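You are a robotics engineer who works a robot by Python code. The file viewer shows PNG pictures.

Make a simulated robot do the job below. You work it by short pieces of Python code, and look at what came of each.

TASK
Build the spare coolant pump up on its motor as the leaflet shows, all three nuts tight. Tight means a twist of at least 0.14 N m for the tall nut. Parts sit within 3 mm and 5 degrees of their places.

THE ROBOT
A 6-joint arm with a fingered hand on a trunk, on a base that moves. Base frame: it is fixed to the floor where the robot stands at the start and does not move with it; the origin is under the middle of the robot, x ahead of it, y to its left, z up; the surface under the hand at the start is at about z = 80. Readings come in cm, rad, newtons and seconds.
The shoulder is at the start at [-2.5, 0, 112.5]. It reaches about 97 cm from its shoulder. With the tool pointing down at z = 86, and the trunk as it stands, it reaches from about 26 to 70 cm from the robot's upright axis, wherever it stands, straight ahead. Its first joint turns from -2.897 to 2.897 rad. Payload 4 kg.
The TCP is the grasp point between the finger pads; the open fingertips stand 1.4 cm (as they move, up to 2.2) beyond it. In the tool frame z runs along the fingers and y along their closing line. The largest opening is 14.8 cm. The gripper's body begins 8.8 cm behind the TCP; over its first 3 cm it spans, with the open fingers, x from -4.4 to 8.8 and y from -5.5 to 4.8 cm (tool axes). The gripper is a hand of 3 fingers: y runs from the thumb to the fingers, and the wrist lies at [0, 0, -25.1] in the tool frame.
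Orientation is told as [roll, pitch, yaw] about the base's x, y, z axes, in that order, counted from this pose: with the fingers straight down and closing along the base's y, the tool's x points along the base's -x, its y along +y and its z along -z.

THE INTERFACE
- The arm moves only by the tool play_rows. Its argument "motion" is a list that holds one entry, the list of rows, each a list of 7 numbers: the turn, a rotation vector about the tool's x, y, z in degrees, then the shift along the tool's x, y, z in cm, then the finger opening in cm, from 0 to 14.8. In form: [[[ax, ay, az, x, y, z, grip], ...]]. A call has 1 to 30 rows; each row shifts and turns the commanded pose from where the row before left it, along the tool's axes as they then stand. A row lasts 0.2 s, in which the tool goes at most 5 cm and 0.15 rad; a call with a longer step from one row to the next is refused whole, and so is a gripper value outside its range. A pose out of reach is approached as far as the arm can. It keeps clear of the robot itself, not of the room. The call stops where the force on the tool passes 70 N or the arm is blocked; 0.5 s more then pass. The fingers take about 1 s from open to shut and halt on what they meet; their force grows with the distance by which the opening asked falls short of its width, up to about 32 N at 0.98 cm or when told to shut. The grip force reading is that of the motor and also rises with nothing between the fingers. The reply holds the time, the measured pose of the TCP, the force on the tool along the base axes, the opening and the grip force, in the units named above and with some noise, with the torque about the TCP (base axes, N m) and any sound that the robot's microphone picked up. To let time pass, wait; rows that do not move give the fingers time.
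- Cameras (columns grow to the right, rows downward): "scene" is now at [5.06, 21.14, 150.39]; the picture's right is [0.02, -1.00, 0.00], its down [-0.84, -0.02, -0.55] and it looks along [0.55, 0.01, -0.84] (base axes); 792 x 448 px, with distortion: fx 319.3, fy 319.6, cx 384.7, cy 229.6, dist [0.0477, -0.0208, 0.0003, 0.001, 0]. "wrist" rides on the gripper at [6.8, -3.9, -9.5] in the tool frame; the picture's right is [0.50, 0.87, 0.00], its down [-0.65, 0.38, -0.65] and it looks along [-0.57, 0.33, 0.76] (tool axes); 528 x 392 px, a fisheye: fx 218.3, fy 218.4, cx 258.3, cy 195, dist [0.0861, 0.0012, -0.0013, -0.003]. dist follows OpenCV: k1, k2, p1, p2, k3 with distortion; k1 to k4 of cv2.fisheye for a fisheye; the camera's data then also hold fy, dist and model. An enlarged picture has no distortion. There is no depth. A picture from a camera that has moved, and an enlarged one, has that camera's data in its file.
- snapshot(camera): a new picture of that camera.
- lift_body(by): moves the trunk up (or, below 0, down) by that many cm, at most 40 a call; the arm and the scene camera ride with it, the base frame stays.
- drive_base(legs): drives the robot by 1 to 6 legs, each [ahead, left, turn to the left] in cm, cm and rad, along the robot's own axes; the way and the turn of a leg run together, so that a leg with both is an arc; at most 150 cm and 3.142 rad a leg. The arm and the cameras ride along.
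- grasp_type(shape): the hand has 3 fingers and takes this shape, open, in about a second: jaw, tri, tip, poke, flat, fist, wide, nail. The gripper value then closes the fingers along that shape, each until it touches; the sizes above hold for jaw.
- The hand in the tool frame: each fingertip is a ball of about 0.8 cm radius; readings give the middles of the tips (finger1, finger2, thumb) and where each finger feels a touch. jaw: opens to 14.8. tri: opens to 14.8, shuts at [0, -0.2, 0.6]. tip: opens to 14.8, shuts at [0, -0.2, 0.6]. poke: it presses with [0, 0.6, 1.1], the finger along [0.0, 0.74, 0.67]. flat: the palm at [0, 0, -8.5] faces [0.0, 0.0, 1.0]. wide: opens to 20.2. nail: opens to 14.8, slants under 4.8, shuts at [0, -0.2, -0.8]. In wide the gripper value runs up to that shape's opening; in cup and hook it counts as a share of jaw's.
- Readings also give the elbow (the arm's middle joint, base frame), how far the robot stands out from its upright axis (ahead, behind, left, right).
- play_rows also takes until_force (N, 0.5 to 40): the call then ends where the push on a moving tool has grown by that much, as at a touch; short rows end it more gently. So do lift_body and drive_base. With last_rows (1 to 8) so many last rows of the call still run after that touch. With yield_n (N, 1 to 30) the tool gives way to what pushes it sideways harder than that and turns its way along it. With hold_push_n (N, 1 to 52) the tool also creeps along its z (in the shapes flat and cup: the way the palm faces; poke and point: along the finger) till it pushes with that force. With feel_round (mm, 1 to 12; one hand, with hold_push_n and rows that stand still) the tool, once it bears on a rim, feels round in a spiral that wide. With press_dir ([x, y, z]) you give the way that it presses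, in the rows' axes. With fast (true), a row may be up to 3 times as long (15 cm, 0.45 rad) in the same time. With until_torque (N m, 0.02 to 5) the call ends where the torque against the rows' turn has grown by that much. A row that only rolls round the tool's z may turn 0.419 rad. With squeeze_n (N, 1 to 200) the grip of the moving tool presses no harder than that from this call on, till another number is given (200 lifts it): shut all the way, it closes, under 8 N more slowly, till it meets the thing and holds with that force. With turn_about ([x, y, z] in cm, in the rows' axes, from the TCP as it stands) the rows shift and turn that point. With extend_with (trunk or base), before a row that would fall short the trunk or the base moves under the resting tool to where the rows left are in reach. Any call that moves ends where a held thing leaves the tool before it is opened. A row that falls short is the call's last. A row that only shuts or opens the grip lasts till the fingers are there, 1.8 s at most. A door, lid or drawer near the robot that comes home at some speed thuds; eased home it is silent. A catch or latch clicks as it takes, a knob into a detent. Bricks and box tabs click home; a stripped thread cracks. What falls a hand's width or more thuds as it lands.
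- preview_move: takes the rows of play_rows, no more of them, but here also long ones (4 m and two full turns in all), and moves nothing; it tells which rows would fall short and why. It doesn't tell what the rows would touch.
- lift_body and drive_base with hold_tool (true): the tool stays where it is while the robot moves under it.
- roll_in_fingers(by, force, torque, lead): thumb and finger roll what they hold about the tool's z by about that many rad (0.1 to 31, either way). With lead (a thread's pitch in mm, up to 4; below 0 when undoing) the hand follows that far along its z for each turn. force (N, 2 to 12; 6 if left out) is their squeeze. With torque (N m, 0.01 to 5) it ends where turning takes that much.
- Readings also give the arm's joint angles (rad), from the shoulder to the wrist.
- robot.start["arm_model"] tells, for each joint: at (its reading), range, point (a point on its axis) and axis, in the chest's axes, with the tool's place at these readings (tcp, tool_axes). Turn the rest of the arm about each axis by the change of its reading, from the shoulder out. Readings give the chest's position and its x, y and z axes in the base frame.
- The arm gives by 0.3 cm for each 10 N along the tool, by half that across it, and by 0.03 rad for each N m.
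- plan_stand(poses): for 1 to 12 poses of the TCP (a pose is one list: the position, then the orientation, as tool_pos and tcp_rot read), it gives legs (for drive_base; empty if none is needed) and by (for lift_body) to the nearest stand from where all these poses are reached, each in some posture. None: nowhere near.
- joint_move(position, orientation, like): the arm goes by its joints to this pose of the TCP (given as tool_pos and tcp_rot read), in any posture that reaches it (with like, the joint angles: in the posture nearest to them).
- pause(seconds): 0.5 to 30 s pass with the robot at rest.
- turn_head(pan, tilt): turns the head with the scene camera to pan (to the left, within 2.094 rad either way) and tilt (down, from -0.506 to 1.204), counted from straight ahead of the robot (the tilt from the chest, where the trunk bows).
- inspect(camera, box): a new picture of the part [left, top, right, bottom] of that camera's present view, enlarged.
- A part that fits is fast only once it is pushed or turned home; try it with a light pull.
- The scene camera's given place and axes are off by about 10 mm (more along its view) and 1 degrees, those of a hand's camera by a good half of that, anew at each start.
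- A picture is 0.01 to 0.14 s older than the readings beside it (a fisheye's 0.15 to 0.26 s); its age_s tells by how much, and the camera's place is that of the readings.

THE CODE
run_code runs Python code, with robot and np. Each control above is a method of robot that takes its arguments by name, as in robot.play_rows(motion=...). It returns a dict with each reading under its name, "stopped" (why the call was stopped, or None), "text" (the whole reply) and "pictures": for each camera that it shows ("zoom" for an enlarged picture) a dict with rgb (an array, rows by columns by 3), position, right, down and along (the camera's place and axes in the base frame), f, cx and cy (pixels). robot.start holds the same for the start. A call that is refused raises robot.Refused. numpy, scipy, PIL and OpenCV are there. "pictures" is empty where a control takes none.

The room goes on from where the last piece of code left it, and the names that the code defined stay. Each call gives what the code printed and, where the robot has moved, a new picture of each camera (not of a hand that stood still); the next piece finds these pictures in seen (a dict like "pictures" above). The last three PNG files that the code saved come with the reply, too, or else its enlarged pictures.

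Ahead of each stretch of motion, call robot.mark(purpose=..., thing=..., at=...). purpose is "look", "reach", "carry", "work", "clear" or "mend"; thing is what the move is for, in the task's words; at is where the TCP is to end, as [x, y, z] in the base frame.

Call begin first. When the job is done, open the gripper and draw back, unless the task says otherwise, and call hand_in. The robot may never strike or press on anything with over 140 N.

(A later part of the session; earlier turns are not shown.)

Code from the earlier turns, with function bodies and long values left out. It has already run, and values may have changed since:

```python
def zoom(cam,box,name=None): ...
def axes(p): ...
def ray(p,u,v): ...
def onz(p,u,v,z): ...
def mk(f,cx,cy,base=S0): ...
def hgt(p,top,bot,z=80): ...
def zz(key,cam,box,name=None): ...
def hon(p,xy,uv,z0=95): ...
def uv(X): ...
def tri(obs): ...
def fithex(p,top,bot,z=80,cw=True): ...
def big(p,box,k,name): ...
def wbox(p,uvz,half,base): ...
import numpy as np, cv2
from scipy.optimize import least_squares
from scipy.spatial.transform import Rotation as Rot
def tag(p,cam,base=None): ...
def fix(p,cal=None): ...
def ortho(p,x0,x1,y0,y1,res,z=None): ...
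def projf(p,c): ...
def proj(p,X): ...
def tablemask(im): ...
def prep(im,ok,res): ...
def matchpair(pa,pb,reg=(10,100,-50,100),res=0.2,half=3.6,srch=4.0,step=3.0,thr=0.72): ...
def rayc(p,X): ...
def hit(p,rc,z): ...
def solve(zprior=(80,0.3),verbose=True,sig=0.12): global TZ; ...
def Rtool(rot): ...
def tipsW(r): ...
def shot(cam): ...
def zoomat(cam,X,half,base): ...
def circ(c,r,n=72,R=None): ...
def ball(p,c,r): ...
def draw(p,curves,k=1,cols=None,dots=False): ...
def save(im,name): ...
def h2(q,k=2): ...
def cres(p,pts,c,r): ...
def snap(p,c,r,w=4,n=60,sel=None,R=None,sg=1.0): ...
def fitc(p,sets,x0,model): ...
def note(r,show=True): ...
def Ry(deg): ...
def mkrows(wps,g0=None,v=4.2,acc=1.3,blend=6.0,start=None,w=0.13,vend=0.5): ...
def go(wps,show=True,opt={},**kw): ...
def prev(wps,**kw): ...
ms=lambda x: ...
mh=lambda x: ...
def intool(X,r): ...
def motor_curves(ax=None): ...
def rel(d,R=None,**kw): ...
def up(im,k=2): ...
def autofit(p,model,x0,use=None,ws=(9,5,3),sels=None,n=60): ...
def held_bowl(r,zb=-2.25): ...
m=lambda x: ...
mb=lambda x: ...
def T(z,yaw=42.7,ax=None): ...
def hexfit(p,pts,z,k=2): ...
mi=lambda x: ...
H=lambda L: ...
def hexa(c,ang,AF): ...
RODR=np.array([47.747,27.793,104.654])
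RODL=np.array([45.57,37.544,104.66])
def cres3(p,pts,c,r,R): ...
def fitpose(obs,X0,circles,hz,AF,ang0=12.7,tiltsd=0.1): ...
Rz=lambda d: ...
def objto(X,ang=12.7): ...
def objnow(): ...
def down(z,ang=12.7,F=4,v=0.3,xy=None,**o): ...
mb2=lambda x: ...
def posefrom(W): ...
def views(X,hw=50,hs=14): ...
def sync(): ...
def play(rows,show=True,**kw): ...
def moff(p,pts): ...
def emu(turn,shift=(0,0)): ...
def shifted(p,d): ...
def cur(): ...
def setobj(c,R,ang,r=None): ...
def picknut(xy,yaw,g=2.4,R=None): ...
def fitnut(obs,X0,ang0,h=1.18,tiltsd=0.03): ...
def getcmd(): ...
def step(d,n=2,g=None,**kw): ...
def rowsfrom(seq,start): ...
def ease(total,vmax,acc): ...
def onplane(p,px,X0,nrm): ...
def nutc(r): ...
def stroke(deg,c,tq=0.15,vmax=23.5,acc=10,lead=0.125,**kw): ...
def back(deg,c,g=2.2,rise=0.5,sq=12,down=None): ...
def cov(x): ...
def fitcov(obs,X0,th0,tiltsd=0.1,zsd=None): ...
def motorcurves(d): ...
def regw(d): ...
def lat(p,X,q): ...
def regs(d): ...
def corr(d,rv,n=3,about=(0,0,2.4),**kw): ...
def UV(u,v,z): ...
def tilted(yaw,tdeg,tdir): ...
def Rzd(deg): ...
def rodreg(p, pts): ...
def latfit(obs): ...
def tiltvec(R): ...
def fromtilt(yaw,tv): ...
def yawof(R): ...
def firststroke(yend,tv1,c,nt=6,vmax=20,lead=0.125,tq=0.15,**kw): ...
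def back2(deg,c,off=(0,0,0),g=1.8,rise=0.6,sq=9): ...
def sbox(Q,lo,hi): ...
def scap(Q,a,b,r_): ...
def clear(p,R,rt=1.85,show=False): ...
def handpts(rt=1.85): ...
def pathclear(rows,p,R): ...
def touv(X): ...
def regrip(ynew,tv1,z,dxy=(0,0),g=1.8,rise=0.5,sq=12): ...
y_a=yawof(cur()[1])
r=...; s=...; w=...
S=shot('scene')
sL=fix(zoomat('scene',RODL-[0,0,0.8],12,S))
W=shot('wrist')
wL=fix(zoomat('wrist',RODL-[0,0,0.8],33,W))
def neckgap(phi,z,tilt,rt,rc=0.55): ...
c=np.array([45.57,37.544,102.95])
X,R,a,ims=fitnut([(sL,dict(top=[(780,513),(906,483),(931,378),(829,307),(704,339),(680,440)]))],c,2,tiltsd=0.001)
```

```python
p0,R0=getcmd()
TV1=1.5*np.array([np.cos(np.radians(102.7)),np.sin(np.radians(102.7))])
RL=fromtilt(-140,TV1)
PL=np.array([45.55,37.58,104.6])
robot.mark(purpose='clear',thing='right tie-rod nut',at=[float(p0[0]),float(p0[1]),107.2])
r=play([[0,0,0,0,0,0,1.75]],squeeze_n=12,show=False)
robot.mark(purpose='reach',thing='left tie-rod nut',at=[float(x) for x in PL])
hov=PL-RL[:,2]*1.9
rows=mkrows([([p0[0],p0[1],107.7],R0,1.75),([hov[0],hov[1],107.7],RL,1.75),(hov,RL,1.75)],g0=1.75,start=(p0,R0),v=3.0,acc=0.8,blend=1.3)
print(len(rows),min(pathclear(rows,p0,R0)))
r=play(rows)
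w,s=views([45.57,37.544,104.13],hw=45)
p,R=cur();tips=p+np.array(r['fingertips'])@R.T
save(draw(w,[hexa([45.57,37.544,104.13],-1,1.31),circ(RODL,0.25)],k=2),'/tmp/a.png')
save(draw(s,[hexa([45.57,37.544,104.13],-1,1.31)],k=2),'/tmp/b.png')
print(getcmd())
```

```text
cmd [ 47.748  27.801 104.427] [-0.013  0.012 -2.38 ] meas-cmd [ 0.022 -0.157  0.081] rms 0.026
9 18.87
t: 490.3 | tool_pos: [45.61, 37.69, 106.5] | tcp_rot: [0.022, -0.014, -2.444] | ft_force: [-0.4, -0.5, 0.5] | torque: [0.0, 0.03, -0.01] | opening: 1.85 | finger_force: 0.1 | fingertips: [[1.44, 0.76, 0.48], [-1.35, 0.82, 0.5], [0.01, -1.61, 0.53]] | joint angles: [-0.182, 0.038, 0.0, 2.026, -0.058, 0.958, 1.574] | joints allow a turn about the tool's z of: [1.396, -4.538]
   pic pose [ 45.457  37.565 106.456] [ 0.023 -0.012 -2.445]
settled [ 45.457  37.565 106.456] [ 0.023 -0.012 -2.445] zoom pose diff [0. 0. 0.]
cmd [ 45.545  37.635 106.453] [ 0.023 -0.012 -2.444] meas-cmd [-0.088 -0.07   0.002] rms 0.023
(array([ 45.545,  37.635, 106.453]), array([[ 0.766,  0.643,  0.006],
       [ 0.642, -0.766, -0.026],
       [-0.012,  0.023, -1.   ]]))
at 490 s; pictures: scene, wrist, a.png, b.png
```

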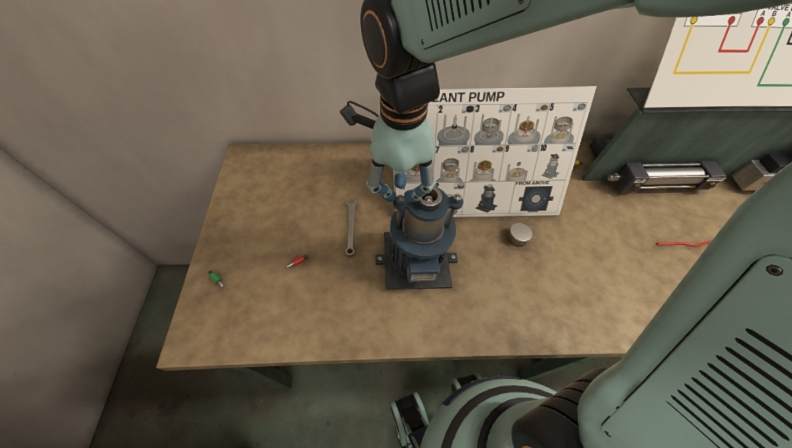

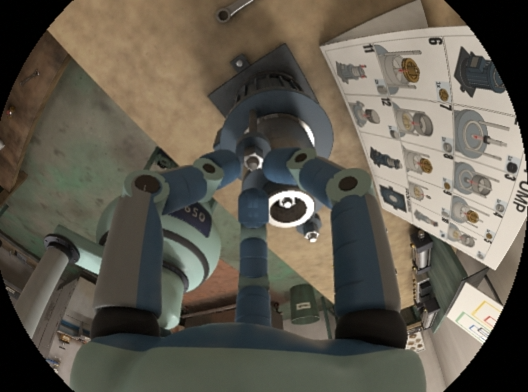

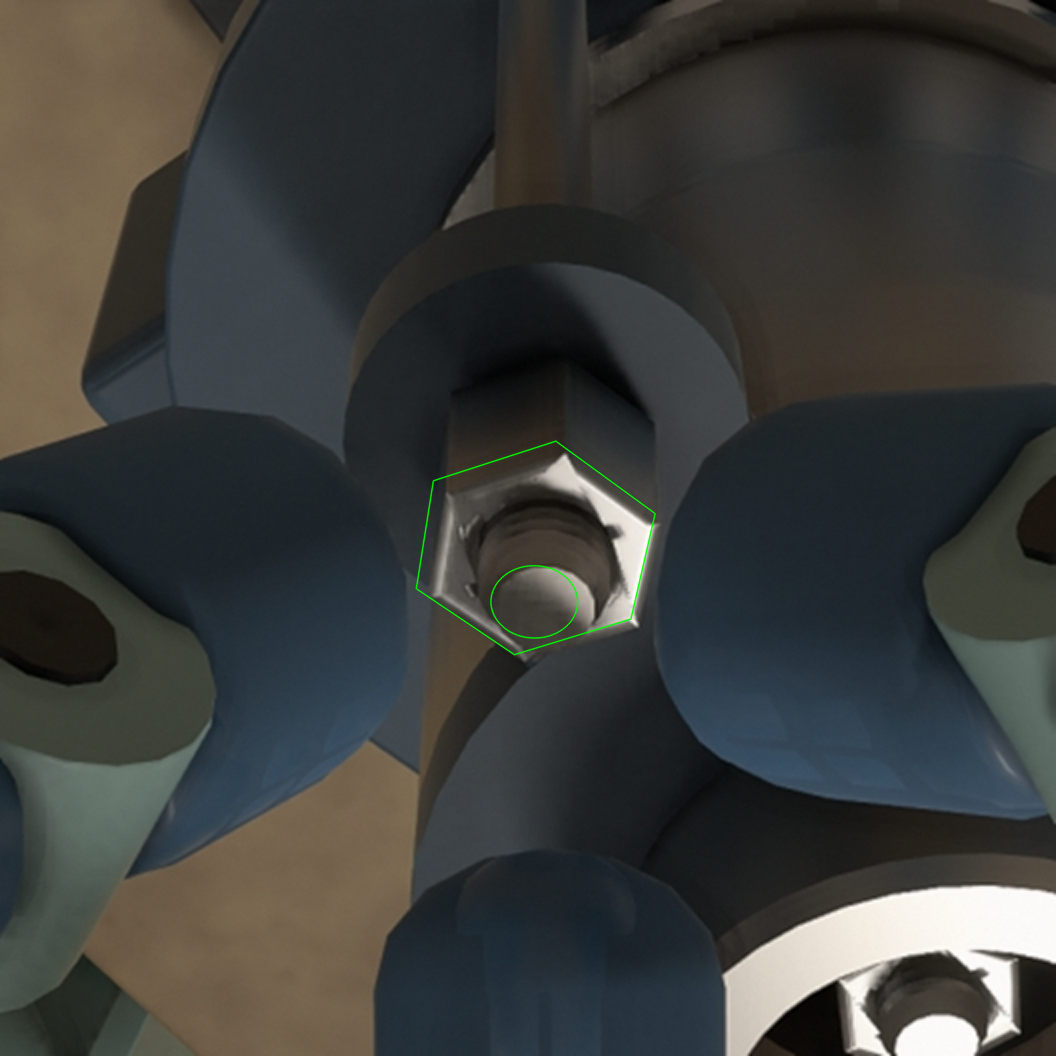

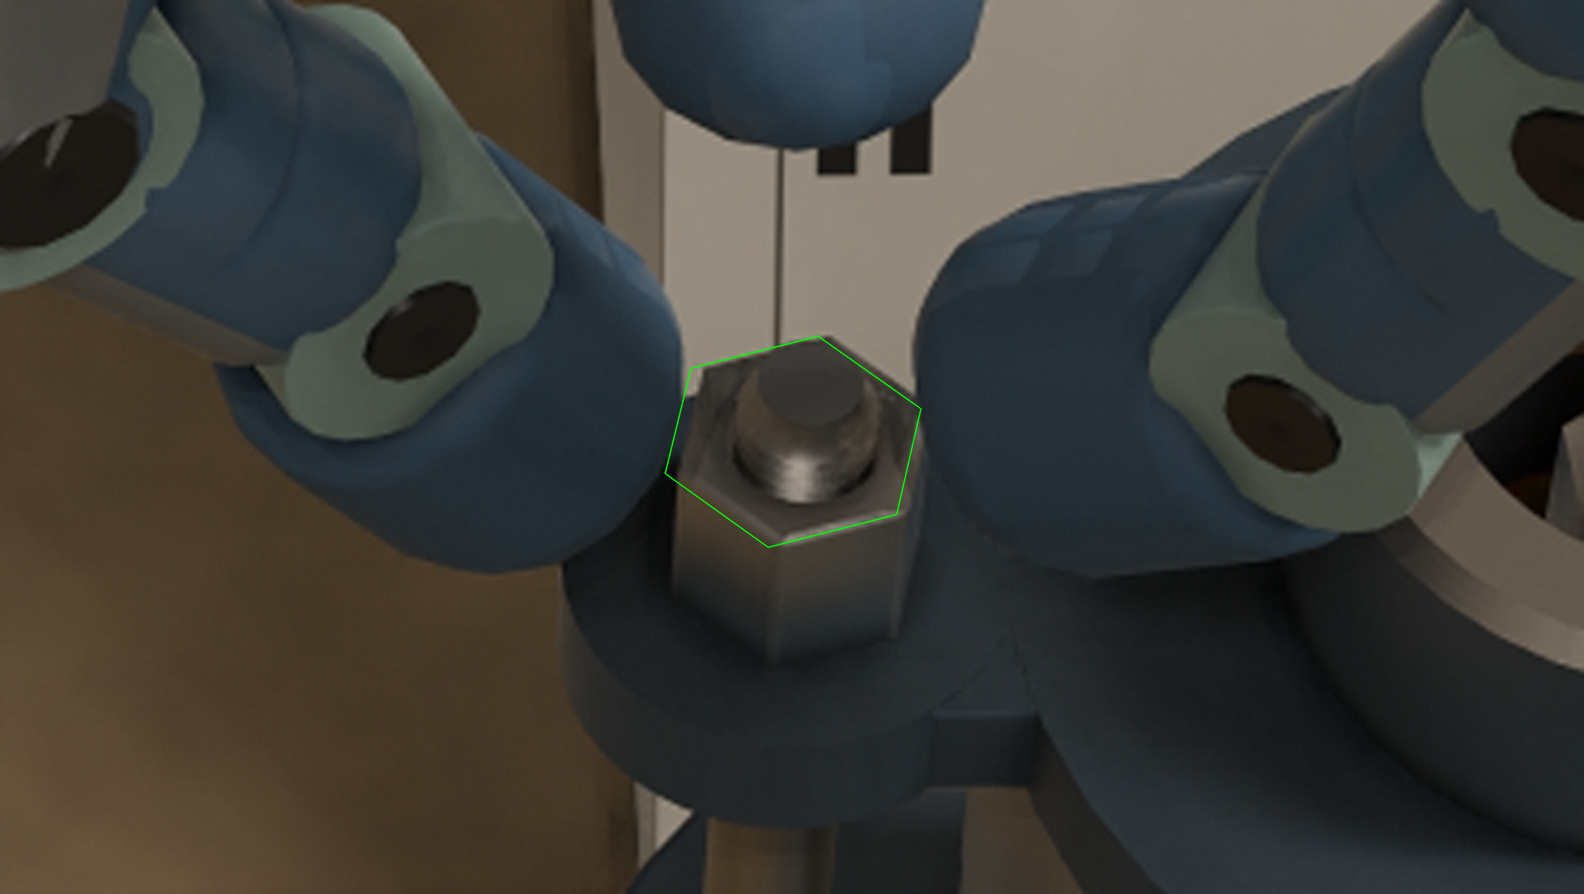

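```python
p0,R0=getcmd()
tgt=np.array([45.56,37.585,104.59])
seq=[(p0+(tgt-p0)*f,R0,1.75) for f in (0.2,0.55,0.85,1.0)]
r=play(rowsfrom(seq,(p0,R0)),until_force=4)
print(r['stopped'])
if not r['stopped']:
    r=play([[0,0,0,0,0,0,0.0]],squeeze_n=12)
    print(nutc(r))
w,s=views([45.57,37.544,104.13],hw=45)
save(up(w['rgb']),'/tmp/a.png');save(up(s['rgb']),'/tmp/b.png')
```

```text
cmd [ 45.545  37.635 106.453] [ 0.023 -0.012 -2.444] meas-cmd [-0.088 -0.07   0.002] rms 0.023
t: 491.7 | tool_pos: [45.42, 37.73, 104.52] | tcp_rot: [0.021, -0.012, -2.443] | ft_force: [-1.0, 0.0, 0.0] | torque: [0.01, 0.0, 0.03] | opening: 1.87 | finger_force: 0.0 | fingertips: [[1.44, 0.76, 0.48], [-1.35, 0.82, 0.5], [0.01, -1.61, 0.53]] | joint angles: [-0.18, 0.066, 0.0, 2.056, -0.058, 0.901, 1.576] | joints allow a turn about the tool's z of: [1.396, -4.538]
   pic pose [ 45.376  37.556 104.616] [ 0.021 -0.01  -2.444]
None
t: 492.6 | tool_pos: [45.46, 37.72, 104.54] | tcp_rot: [0.021, -0.012, -2.443] | ft_force: [-0.1, -0.1, 0.1] | mean force: [0.09, -0.02, 0.03] | torque: [0.0, 0.0, 0.01] | opening: 1.22 | finger_force: 6.8 | fingertips: [[1.13, 0.65, 0.52], [-1.2, 0.66, 0.48], [-0.02, -1.23, 0.47]] | touch: [[0.56, 0.56, 0.5], [-0.8, 0.32, 0.47], [0.03, -0.69, 0.59]] | joint angles: [-0.18, 0.066, 0.0, 2.056, -0.058, 0.901, 1.574] | joints allow a turn about the tool's z of: [1.396, -4.538]
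   pic pose [ 45.411  37.538 104.633] [ 0.021 -0.01  -2.444]
(array([-0.038,  0.071]), array([1.304, 1.369, 1.23 ]))
settled [ 45.411  37.538 104.633] [ 0.021 -0.01  -2.444] zoom pose diff [0. 0. 0.]
at 493 s; pictures: scene, wrist, a.png, b.png
```

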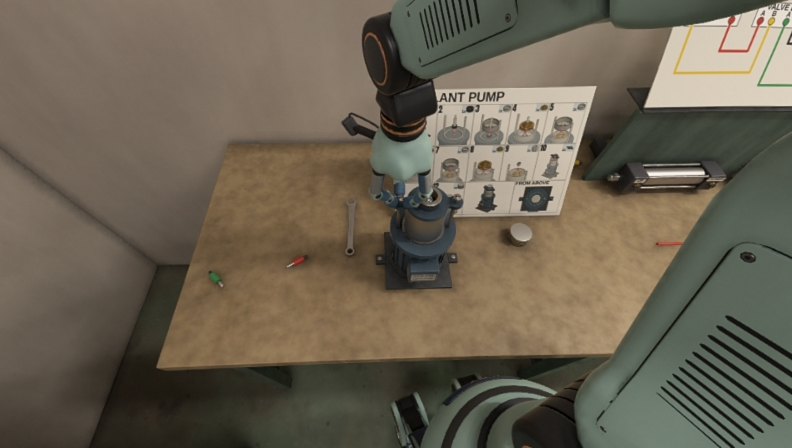

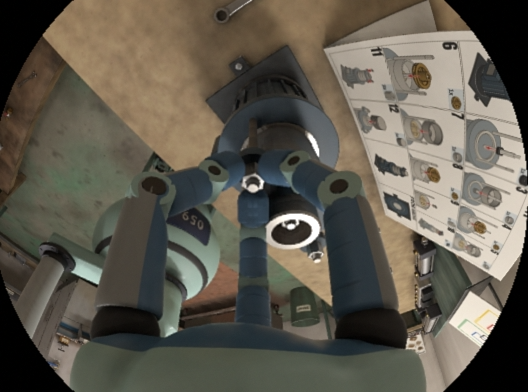

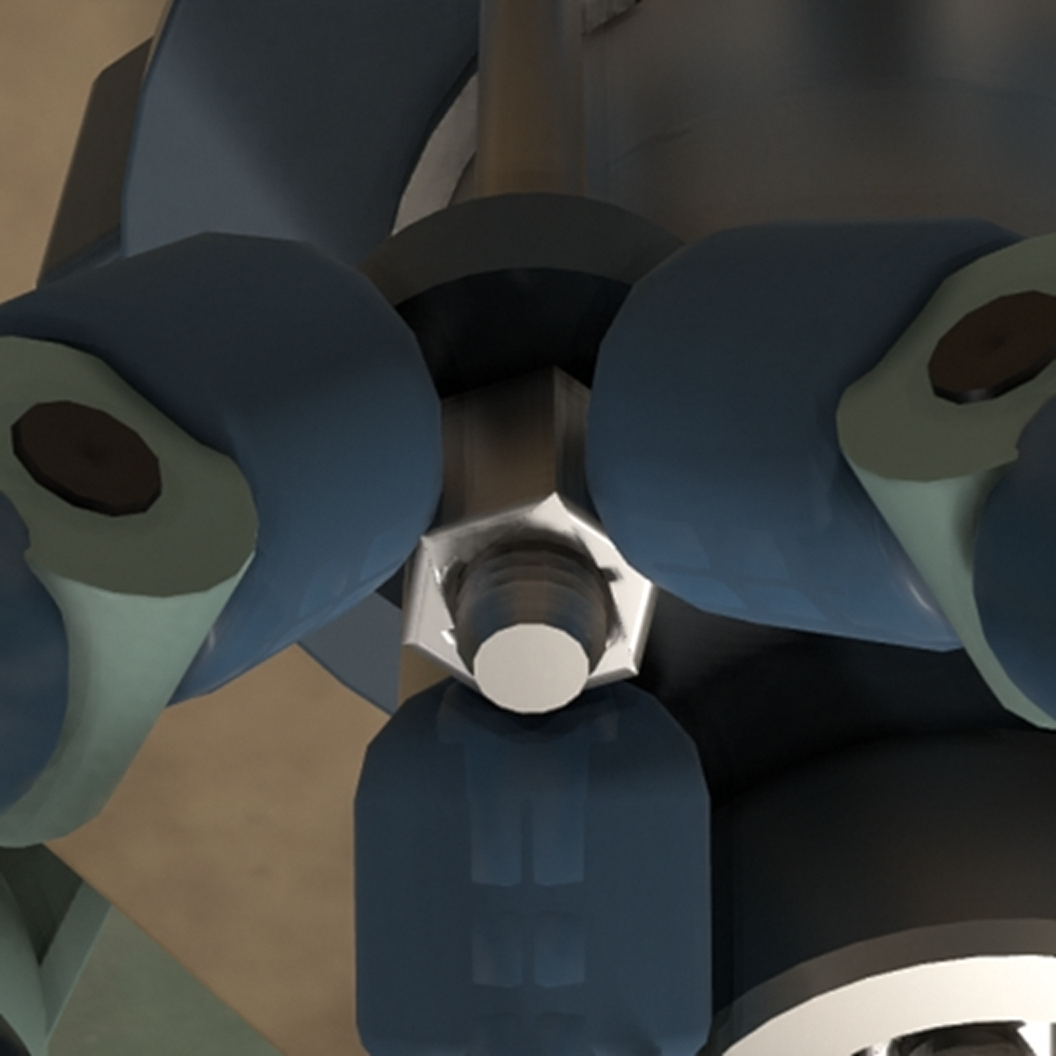

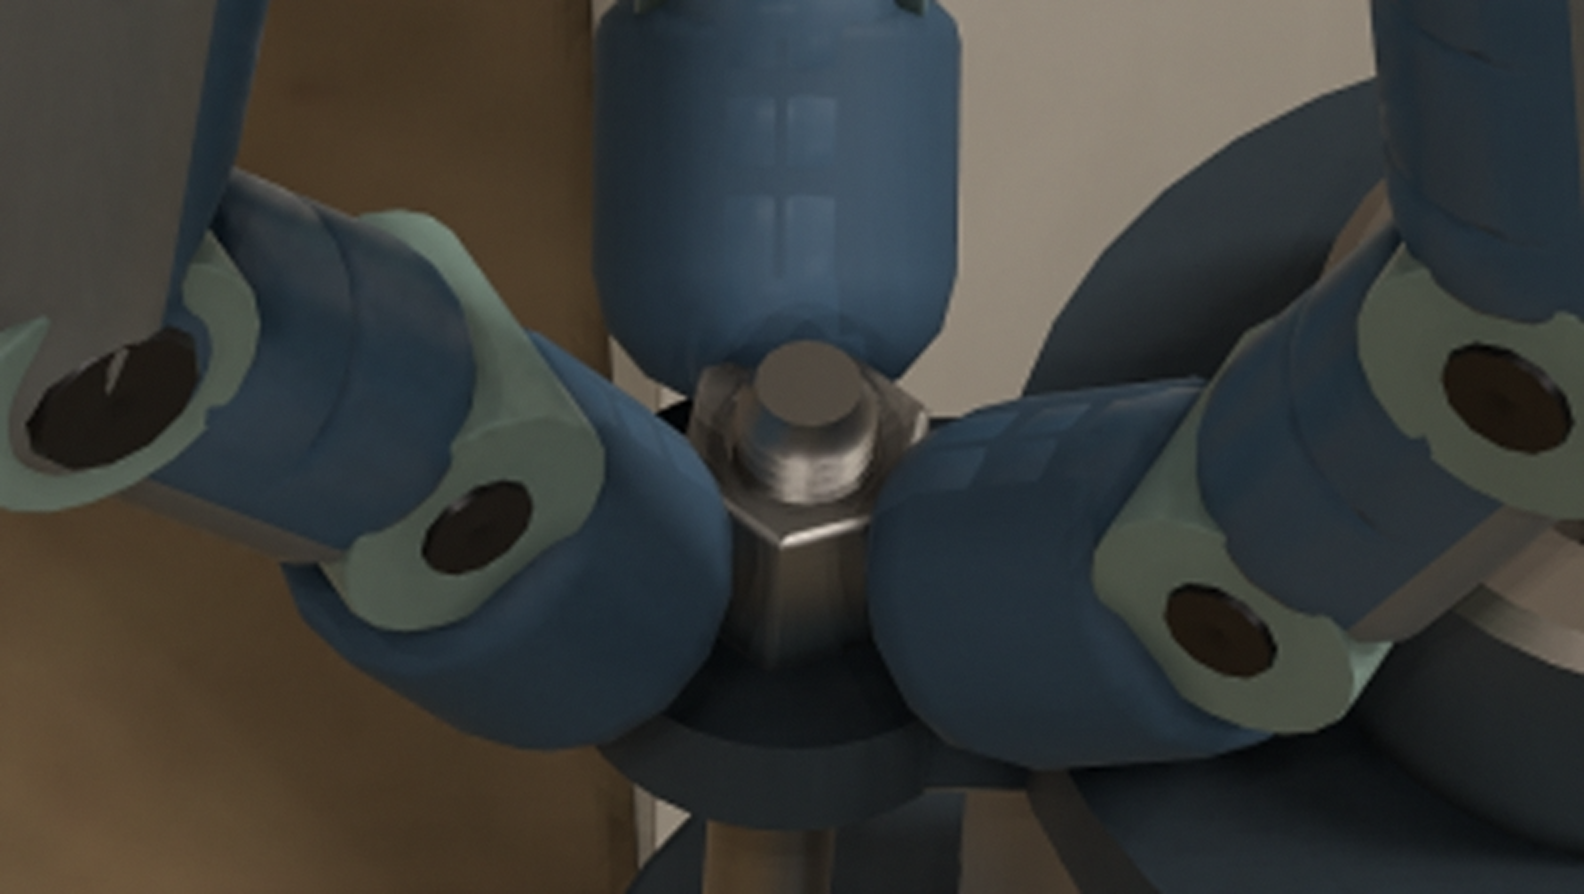

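```python
c,d=nutc(r)
robot.mark(purpose='work',thing='left tie-rod nut',at=[float(x) for x in tgt])
rows=[[0,0,2.5,0,0,0,0.0]]*12
r=play(rows,turn_about=[float(c[0]),float(c[1]),0.0],until_torque=0.11,squeeze_n=19)
print(r['stopped'],nutc(r),'yaw',yawof(cur()[1]))
w,s=views([45.57,37.544,104.13],hw=45)
save(up(w['rgb']),'/tmp/a.png');save(up(s['rgb']),'/tmp/b.png')
```

```text
t: 496.6 | tool_pos: [45.33, 37.49, 104.94] | tcp_rot: [0.028, 0.002, -2.968] | ft_force: [-8.1, -1.2, 8.8] | torque: [-0.04, 0.08, -0.04] | opening: 0.36 | finger_force: 5.3 | fingertips: [[-0.67, 0.67, 0.04], [-0.96, -0.45, 0.53], [-0.04, -1.42, 0.59]] | touch: [[-0.52, 0.26, 0.6], -, -] | joint angles: [-0.183, 0.059, 0.0, 2.053, -0.063, 0.913, 2.105] | joints allow a turn about the tool's z of: [0.873, -5.061] | stopped in row 12: the held thing left the tool; the commanded pose is now the measured one
   pic pose [ 45.256  37.449 105.004] [ 0.027  0.004 -2.969]
stopped in row 12: the held thing left the tool; the commanded pose is now the measured one (array([-0.492, -0.826]), array([-0.245,  0.606,  1.42 ])) yaw -170.09610686593865
settled [ 45.256  37.449 105.004] [ 0.027  0.004 -2.969] zoom pose diff [0. 0. 0.]
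at 497 s; pictures: scene, wrist, a.png, b.png
```

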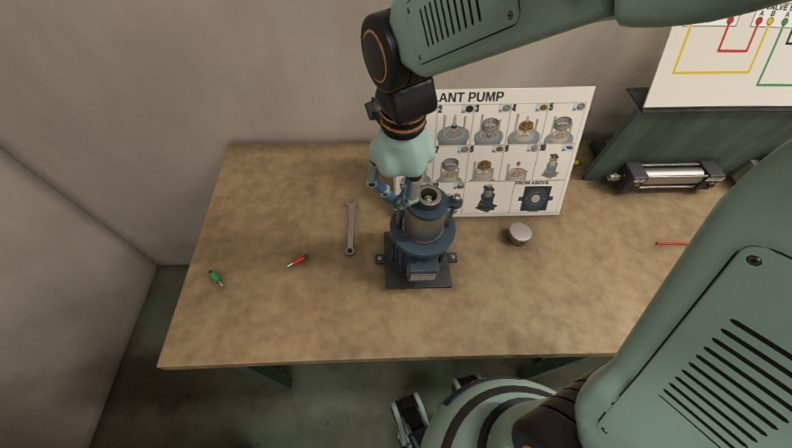

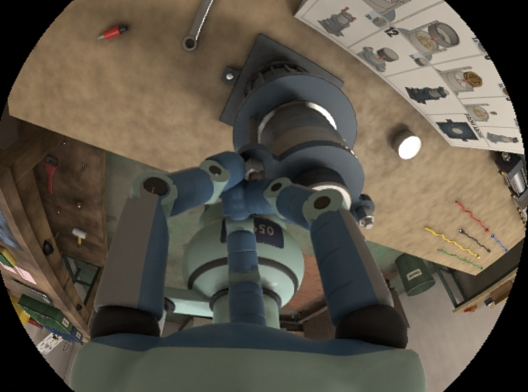

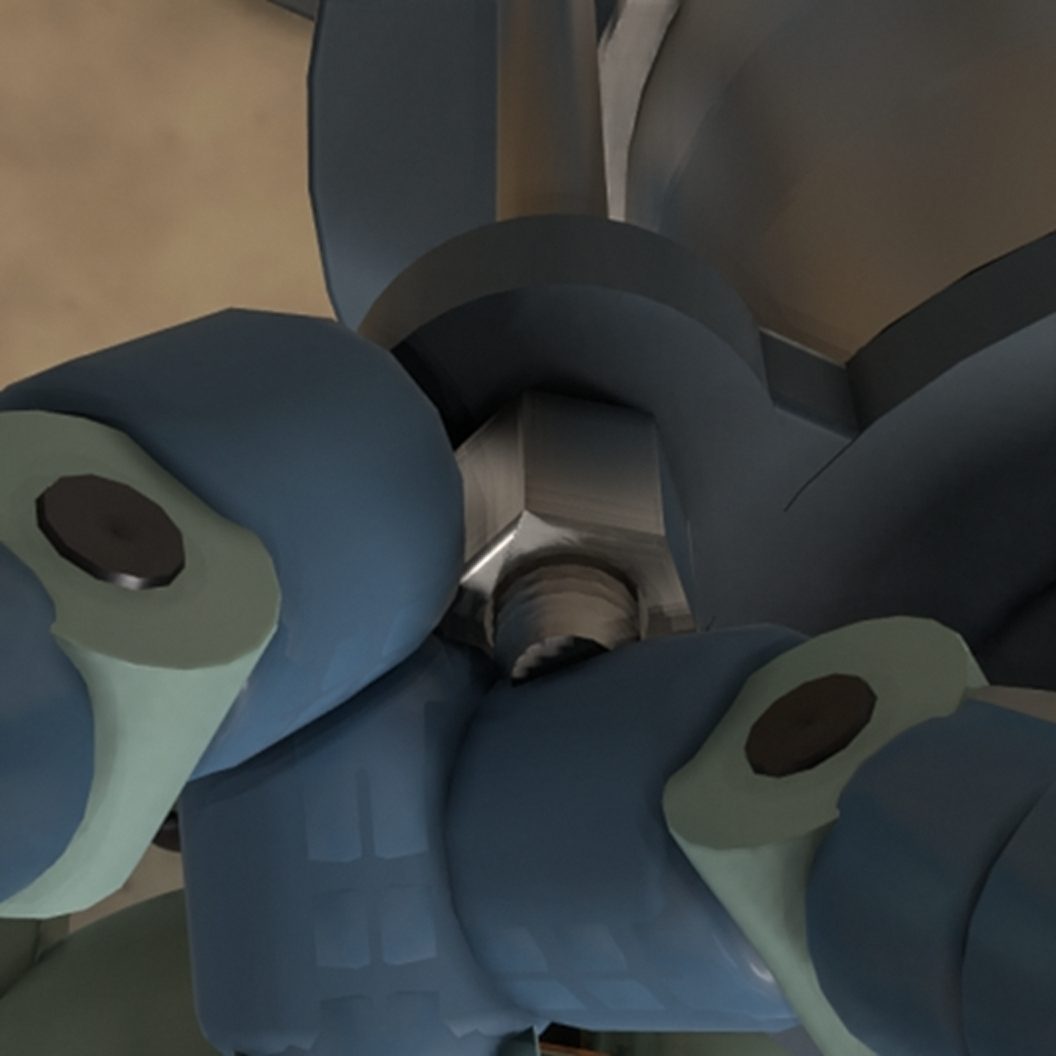

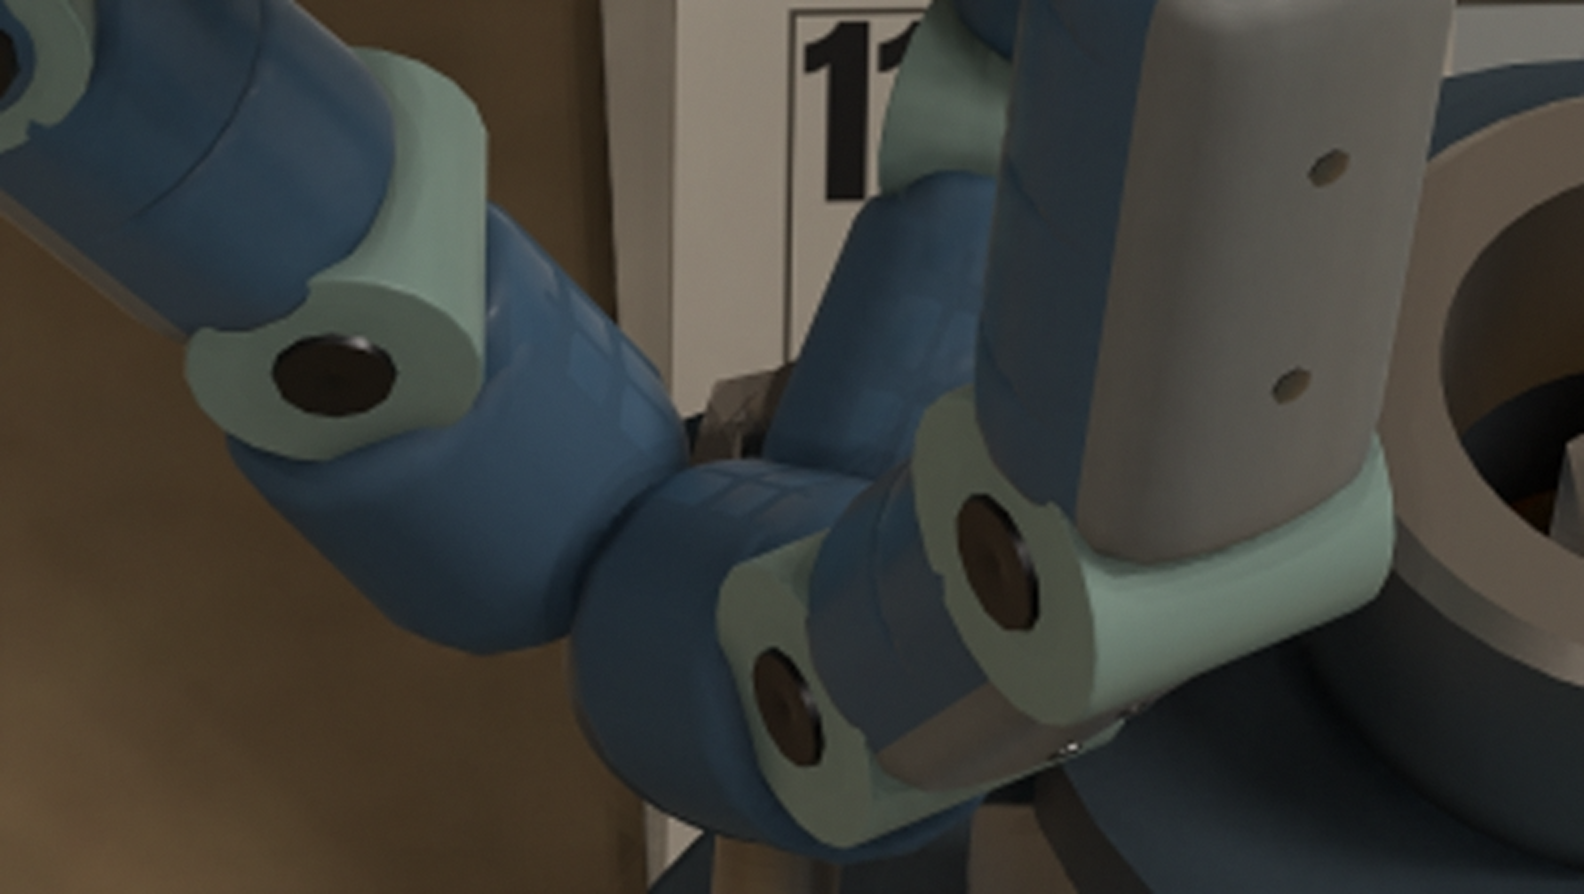

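```python
def nutang(w,pts_top,pts_base,a0):
    def f(x):
        res=[]
        for pts,z in ((pts_top,104.13),(pts_base,102.95)):
            q=proj(w,hexa([x[0],x[1],z],x[2],1.31 if z<104 else 1.27)[:6])
            for u in H(pts): res+=list(q[np.linalg.norm(q-u,axis=1).argmin()]-u)
        return res
    so=least_squares(f,[45.57,37.544,a0],x_scale=[.1,.1,2]);return so.x,np.abs(so.fun).mean()
x,e=nutang(w,[(523,511),(665,535)],[(525,392),(655,410)],-1);print(x,e)
save(draw(w,[hexa([x[0],x[1],z],x[2],1.31) for z in (102.95,104.13)],k=2),'/tmp/a.png')
p0,R0=getcmd()
```

```text
[45.509 37.182 23.384] 14.763676642014147
cmd [ 45.569  37.697 104.666] [ 0.026  0.003 -2.966] meas-cmd [-0.313 -0.248  0.337] rms 0.024
at 497 s; pictures: scene, wrist, a.png
```

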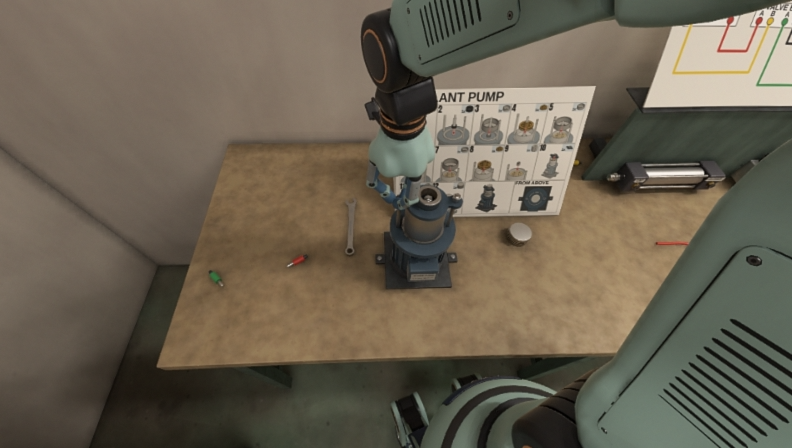

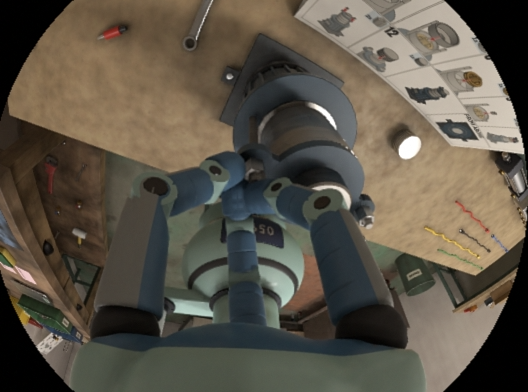

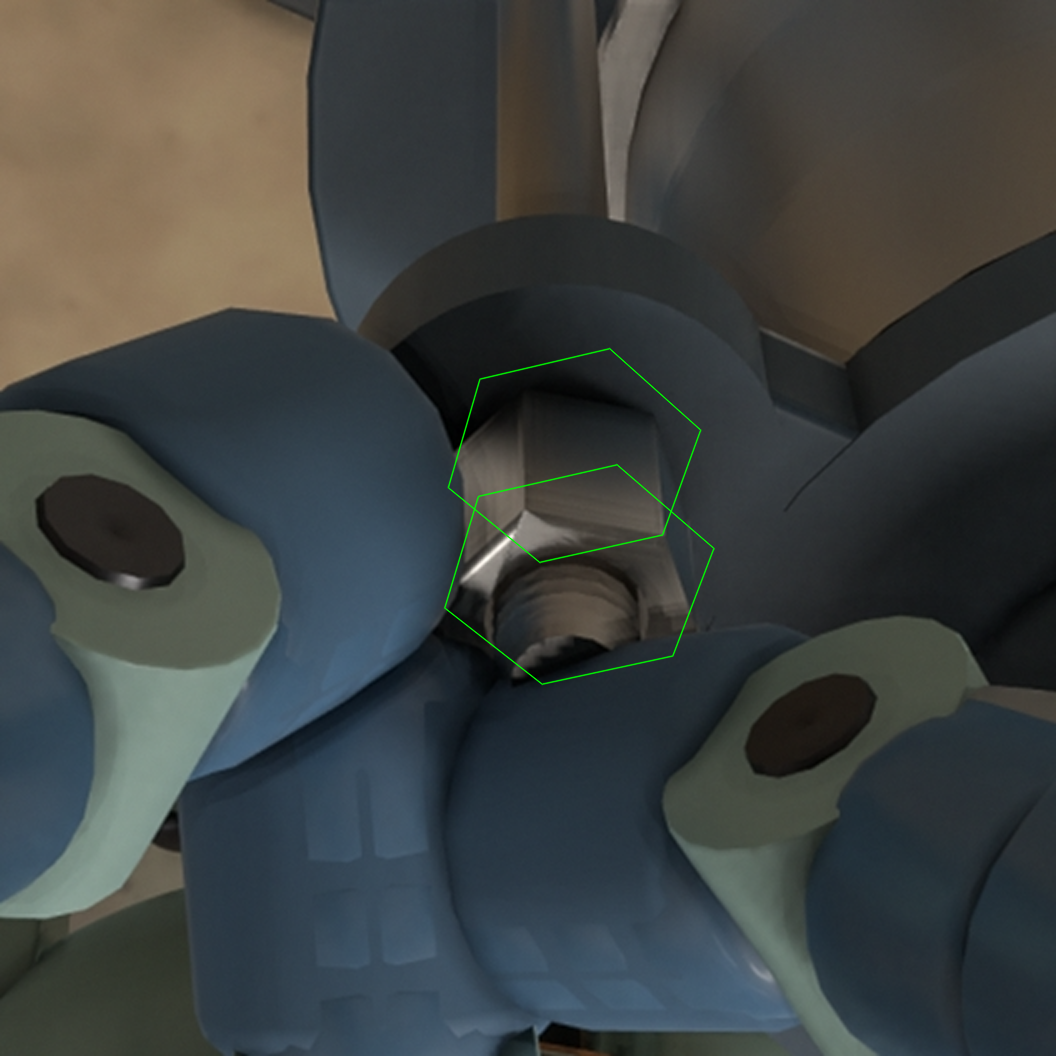

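```python
def edgeang(p,a,b,z):
    A=onz(p,*h2(a),z);B=onz(p,*h2(b),z);d=B-A;return round(np.degrees(np.arctan2(d[1],d[0]))%60,1),round(np.linalg.norm(d),2),A,B
print(edgeang(w,(523,511),(665,535),104.13))
print(edgeang(w,(525,392),(655,410),102.95))
print(edgeang(w,(523,511),(462,578),104.13))
```

```text
(np.float64(56.7), np.float64(0.78), array([ 45.668,  37.686, 104.13 ]), array([ 46.018,  36.991, 104.13 ]))
(np.float64(59.2), np.float64(0.75), array([ 45.687,  37.677, 102.95 ]), array([ 46.054,  37.02 , 102.95 ]))
(np.float64(1.0), np.float64(0.55), array([ 45.668,  37.686, 104.13 ]), array([ 45.12 ,  37.676, 104.13 ]))
at 497 s; pictures: none, as the robot has not moved
```

```python
TV2=2.0*np.array([np.cos(np.radians(102.7)),np.sin(np.radians(102.7))])
R1=fromtilt(-179,TV2);tgt=np.array([45.57,37.53,104.55])
robot.mark(purpose='mend',thing='left tie-rod nut',at=[float(x) for x in tgt])
Rm=fromtilt(-174,TV2)
seq=[([45.57,37.68,105.4],R0,0.0),([45.57,37.6,106.0],fromtilt(-172,TV2),1.8),([45.565,37.58,106.15],fromtilt(-176,TV2),1.8),([45.565,37.57,106.15],R1,1.8)]
r=play(rowsfrom(seq,(p0,R0)),squeeze_n=12)
print(nutc(r))
w,s=views([45.57,37.544,104.13],hw=45)
save(draw(w,[hexa([45.57,37.544,104.13],-1,1.31),circ(RODL,0.25)],k=2),'/tmp/a.png')
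save(draw(s,[hexa([45.57,37.544,104.13],-1,1.31)],k=2),'/tmp/b.png')
```

```text
t: 497.9 | tool_pos: [45.52, 37.55, 106.29] | tcp_rot: [0.035, 0.005, -3.127] | ft_force: [0.3, 0.1, -0.3] | torque: [0.01, -0.01, 0.0] | opening: 1.82 | finger_force: 0.0 | fingertips: [[1.41, 0.89, 0.65], [-1.5, 0.83, 0.6], [0.0, -1.74, 0.58]] | joint angles: [-0.185, 0.044, 0.0, 2.028, -0.068, 0.956, 2.265] | joints allow a turn about the tool's z of: [0.698, -5.236]
   pic pose [ 45.488  37.389 106.337] [ 0.034  0.008 -3.126]
(array([-0.028, -0.033]), array([1.666, 1.714, 1.74 ]))
settled [ 45.488  37.389 106.337] [ 0.034  0.008 -3.126] zoom pose diff [0. 0. 0.]
at 498 s; pictures: scene, wrist, a.png, b.png
```

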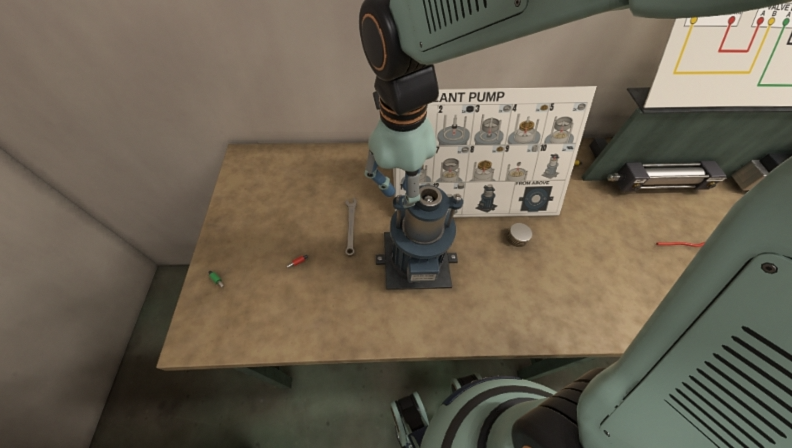

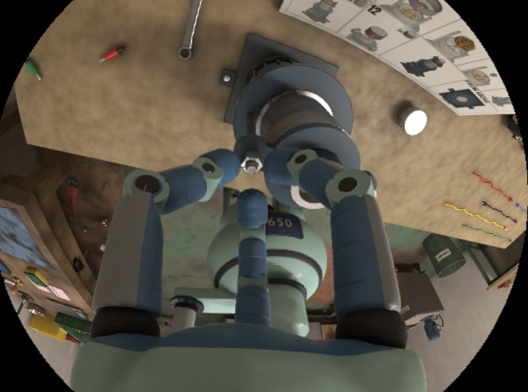

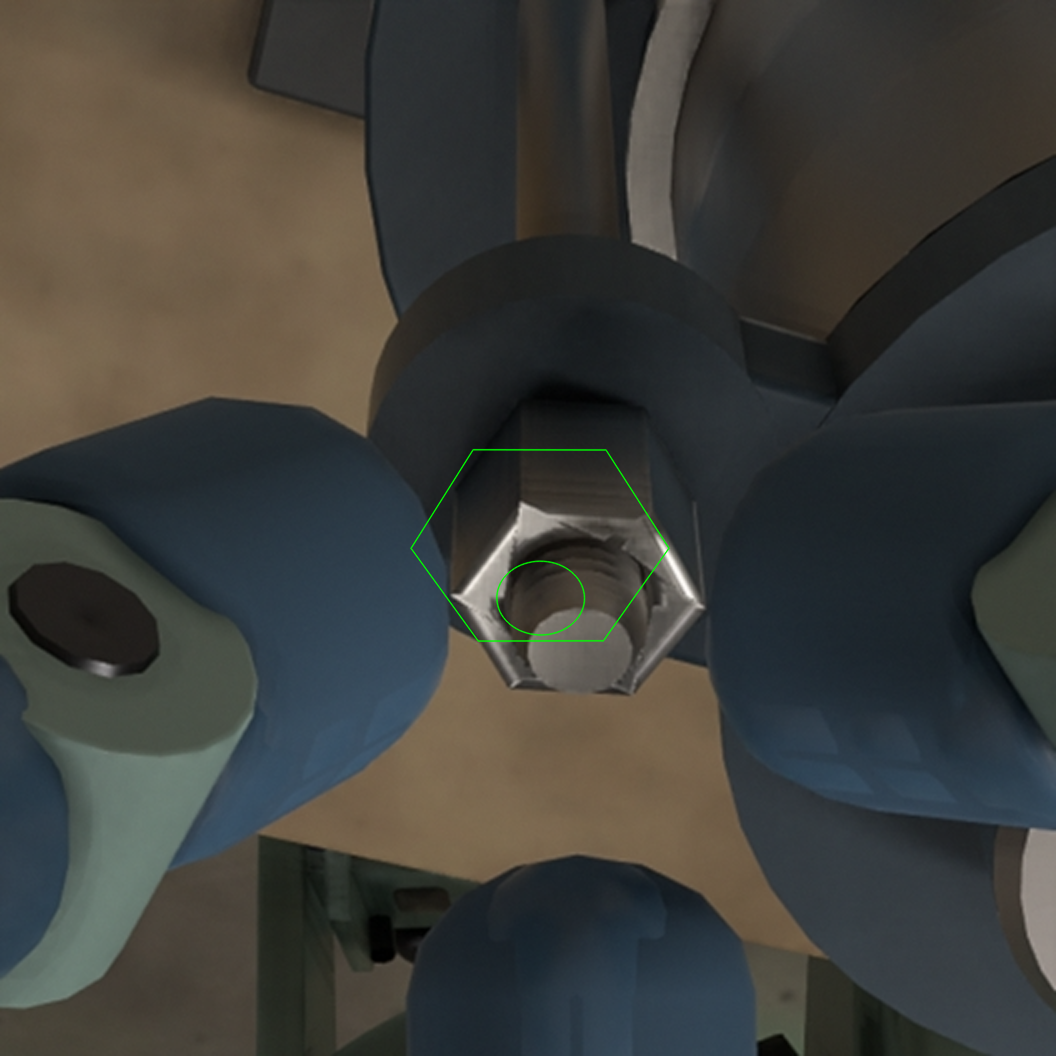

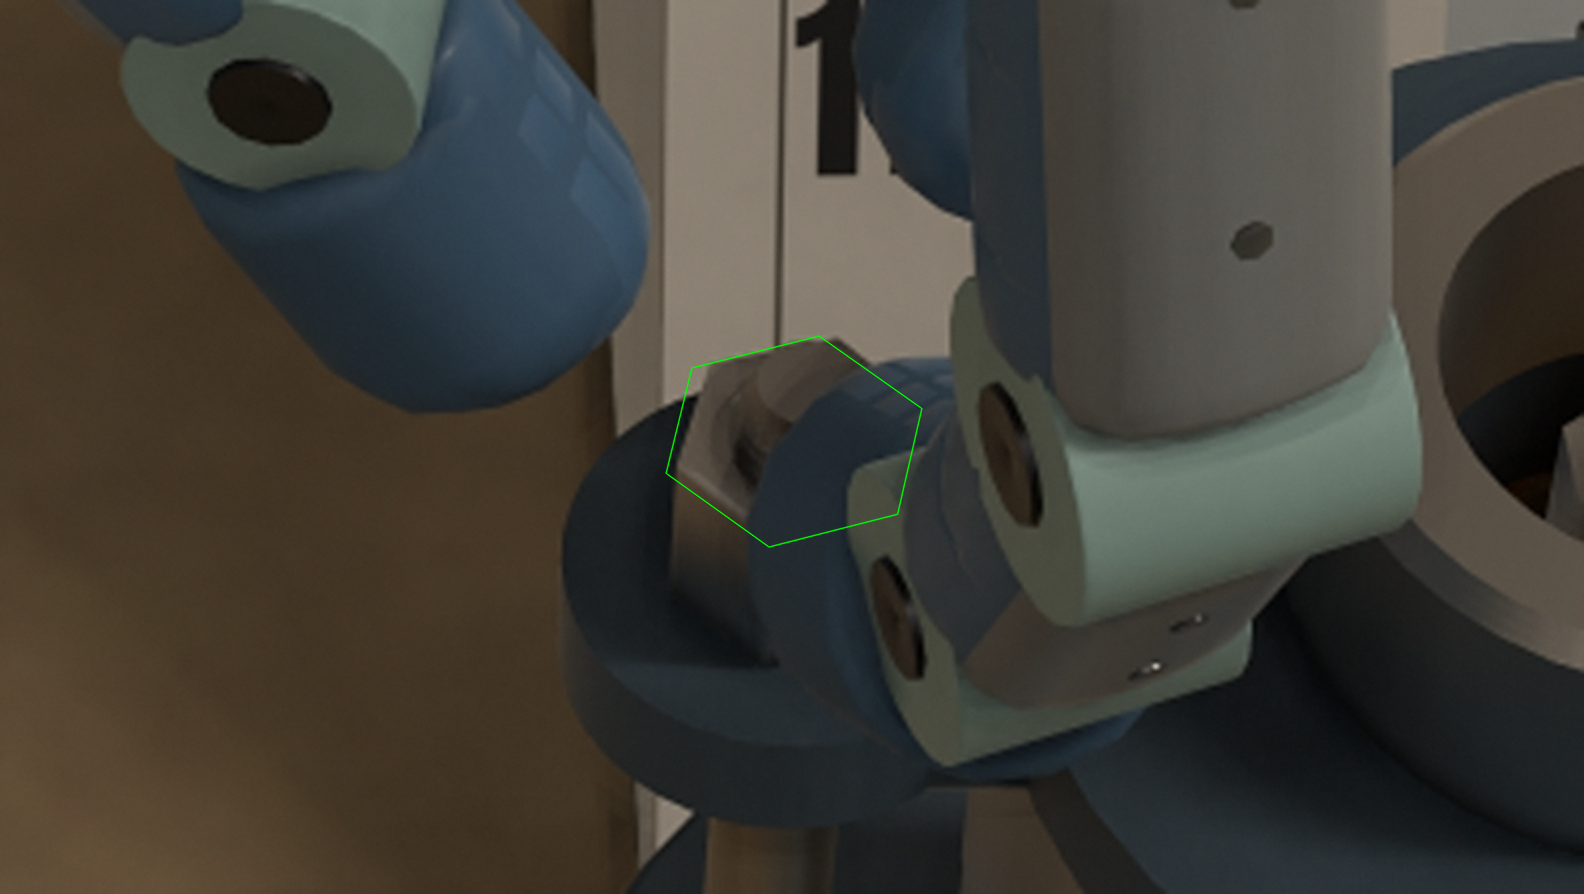

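```python
p0,R0=getcmd()
tgt=np.array([45.57,37.53,104.57])
seq=[(p0+(tgt-p0)*f,R0,1.8) for f in (0.25,0.62,0.9,1.0)]
r=play(rowsfrom(seq,(p0,R0)),until_force=4)
print(r['stopped'])
if not r['stopped']:
    r=play([[0,0,0,0,0,0,0.0]],squeeze_n=12)
    print(nutc(r))
w,s=views([45.57,37.544,104.13],hw=45)
save(up(w['rgb']),'/tmp/a.png');save(up(s['rgb']),'/tmp/b.png')
```

```text
cmd [ 45.578  37.564 106.176] [ 0.034  0.007 -3.124] meas-cmd [-0.089 -0.176  0.161] rms 0.025
t: 499.2 | tool_pos: [45.65, 37.56, 104.51] | tcp_rot: [0.035, 0.005, -3.126] | ft_force: [0.0, 0.5, -0.2] | torque: [-0.01, 0.01, -0.01] | opening: 1.82 | finger_force: 0.0 | fingertips: [[1.41, 0.89, 0.65], [-1.5, 0.83, 0.6], [0.0, -1.74, 0.58]] | joint angles: [-0.183, 0.068, 0.0, 2.053, -0.07, 0.908, 2.267] | joints allow a turn about the tool's z of: [0.698, -5.236]
   pic pose [ 45.422  37.398 104.488] [ 0.036  0.006 -3.125]
None
t: 500.5 | tool_pos: [45.5, 37.5, 104.46] | tcp_rot: [0.035, 0.005, -3.126] | ft_force: [-1.0, 1.1, 0.2] | mean force: [-0.05, 0.23, 0.26] | torque: [0.04, 0.0, 0.01] | opening: 0.85 | finger_force: 11.8 | fingertips: [[0.9, 0.53, 0.44], [-0.89, 0.49, 0.48], [0.04, -1.0, 0.56]] | touch: [[0.62, 0.35, 0.35], [-0.62, 0.39, 0.6], [-0.01, -0.57, 0.54]] | joint angles: [-0.183, 0.07, 0.0, 2.053, -0.068, 0.906, 2.267] | joints allow a turn about the tool's z of: [0.698, -5.236]
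   pic pose [ 45.491  37.541 104.486] [ 0.034  0.007 -3.126]
(array([0.017, 0.02 ]), array([1.044, 1.016, 1.   ]))
settled [ 45.491  37.541 104.486] [ 0.034  0.007 -3.126] zoom pose diff [0. 0. 0.]
at 501 s; pictures: scene, wrist, a.png, b.png
```

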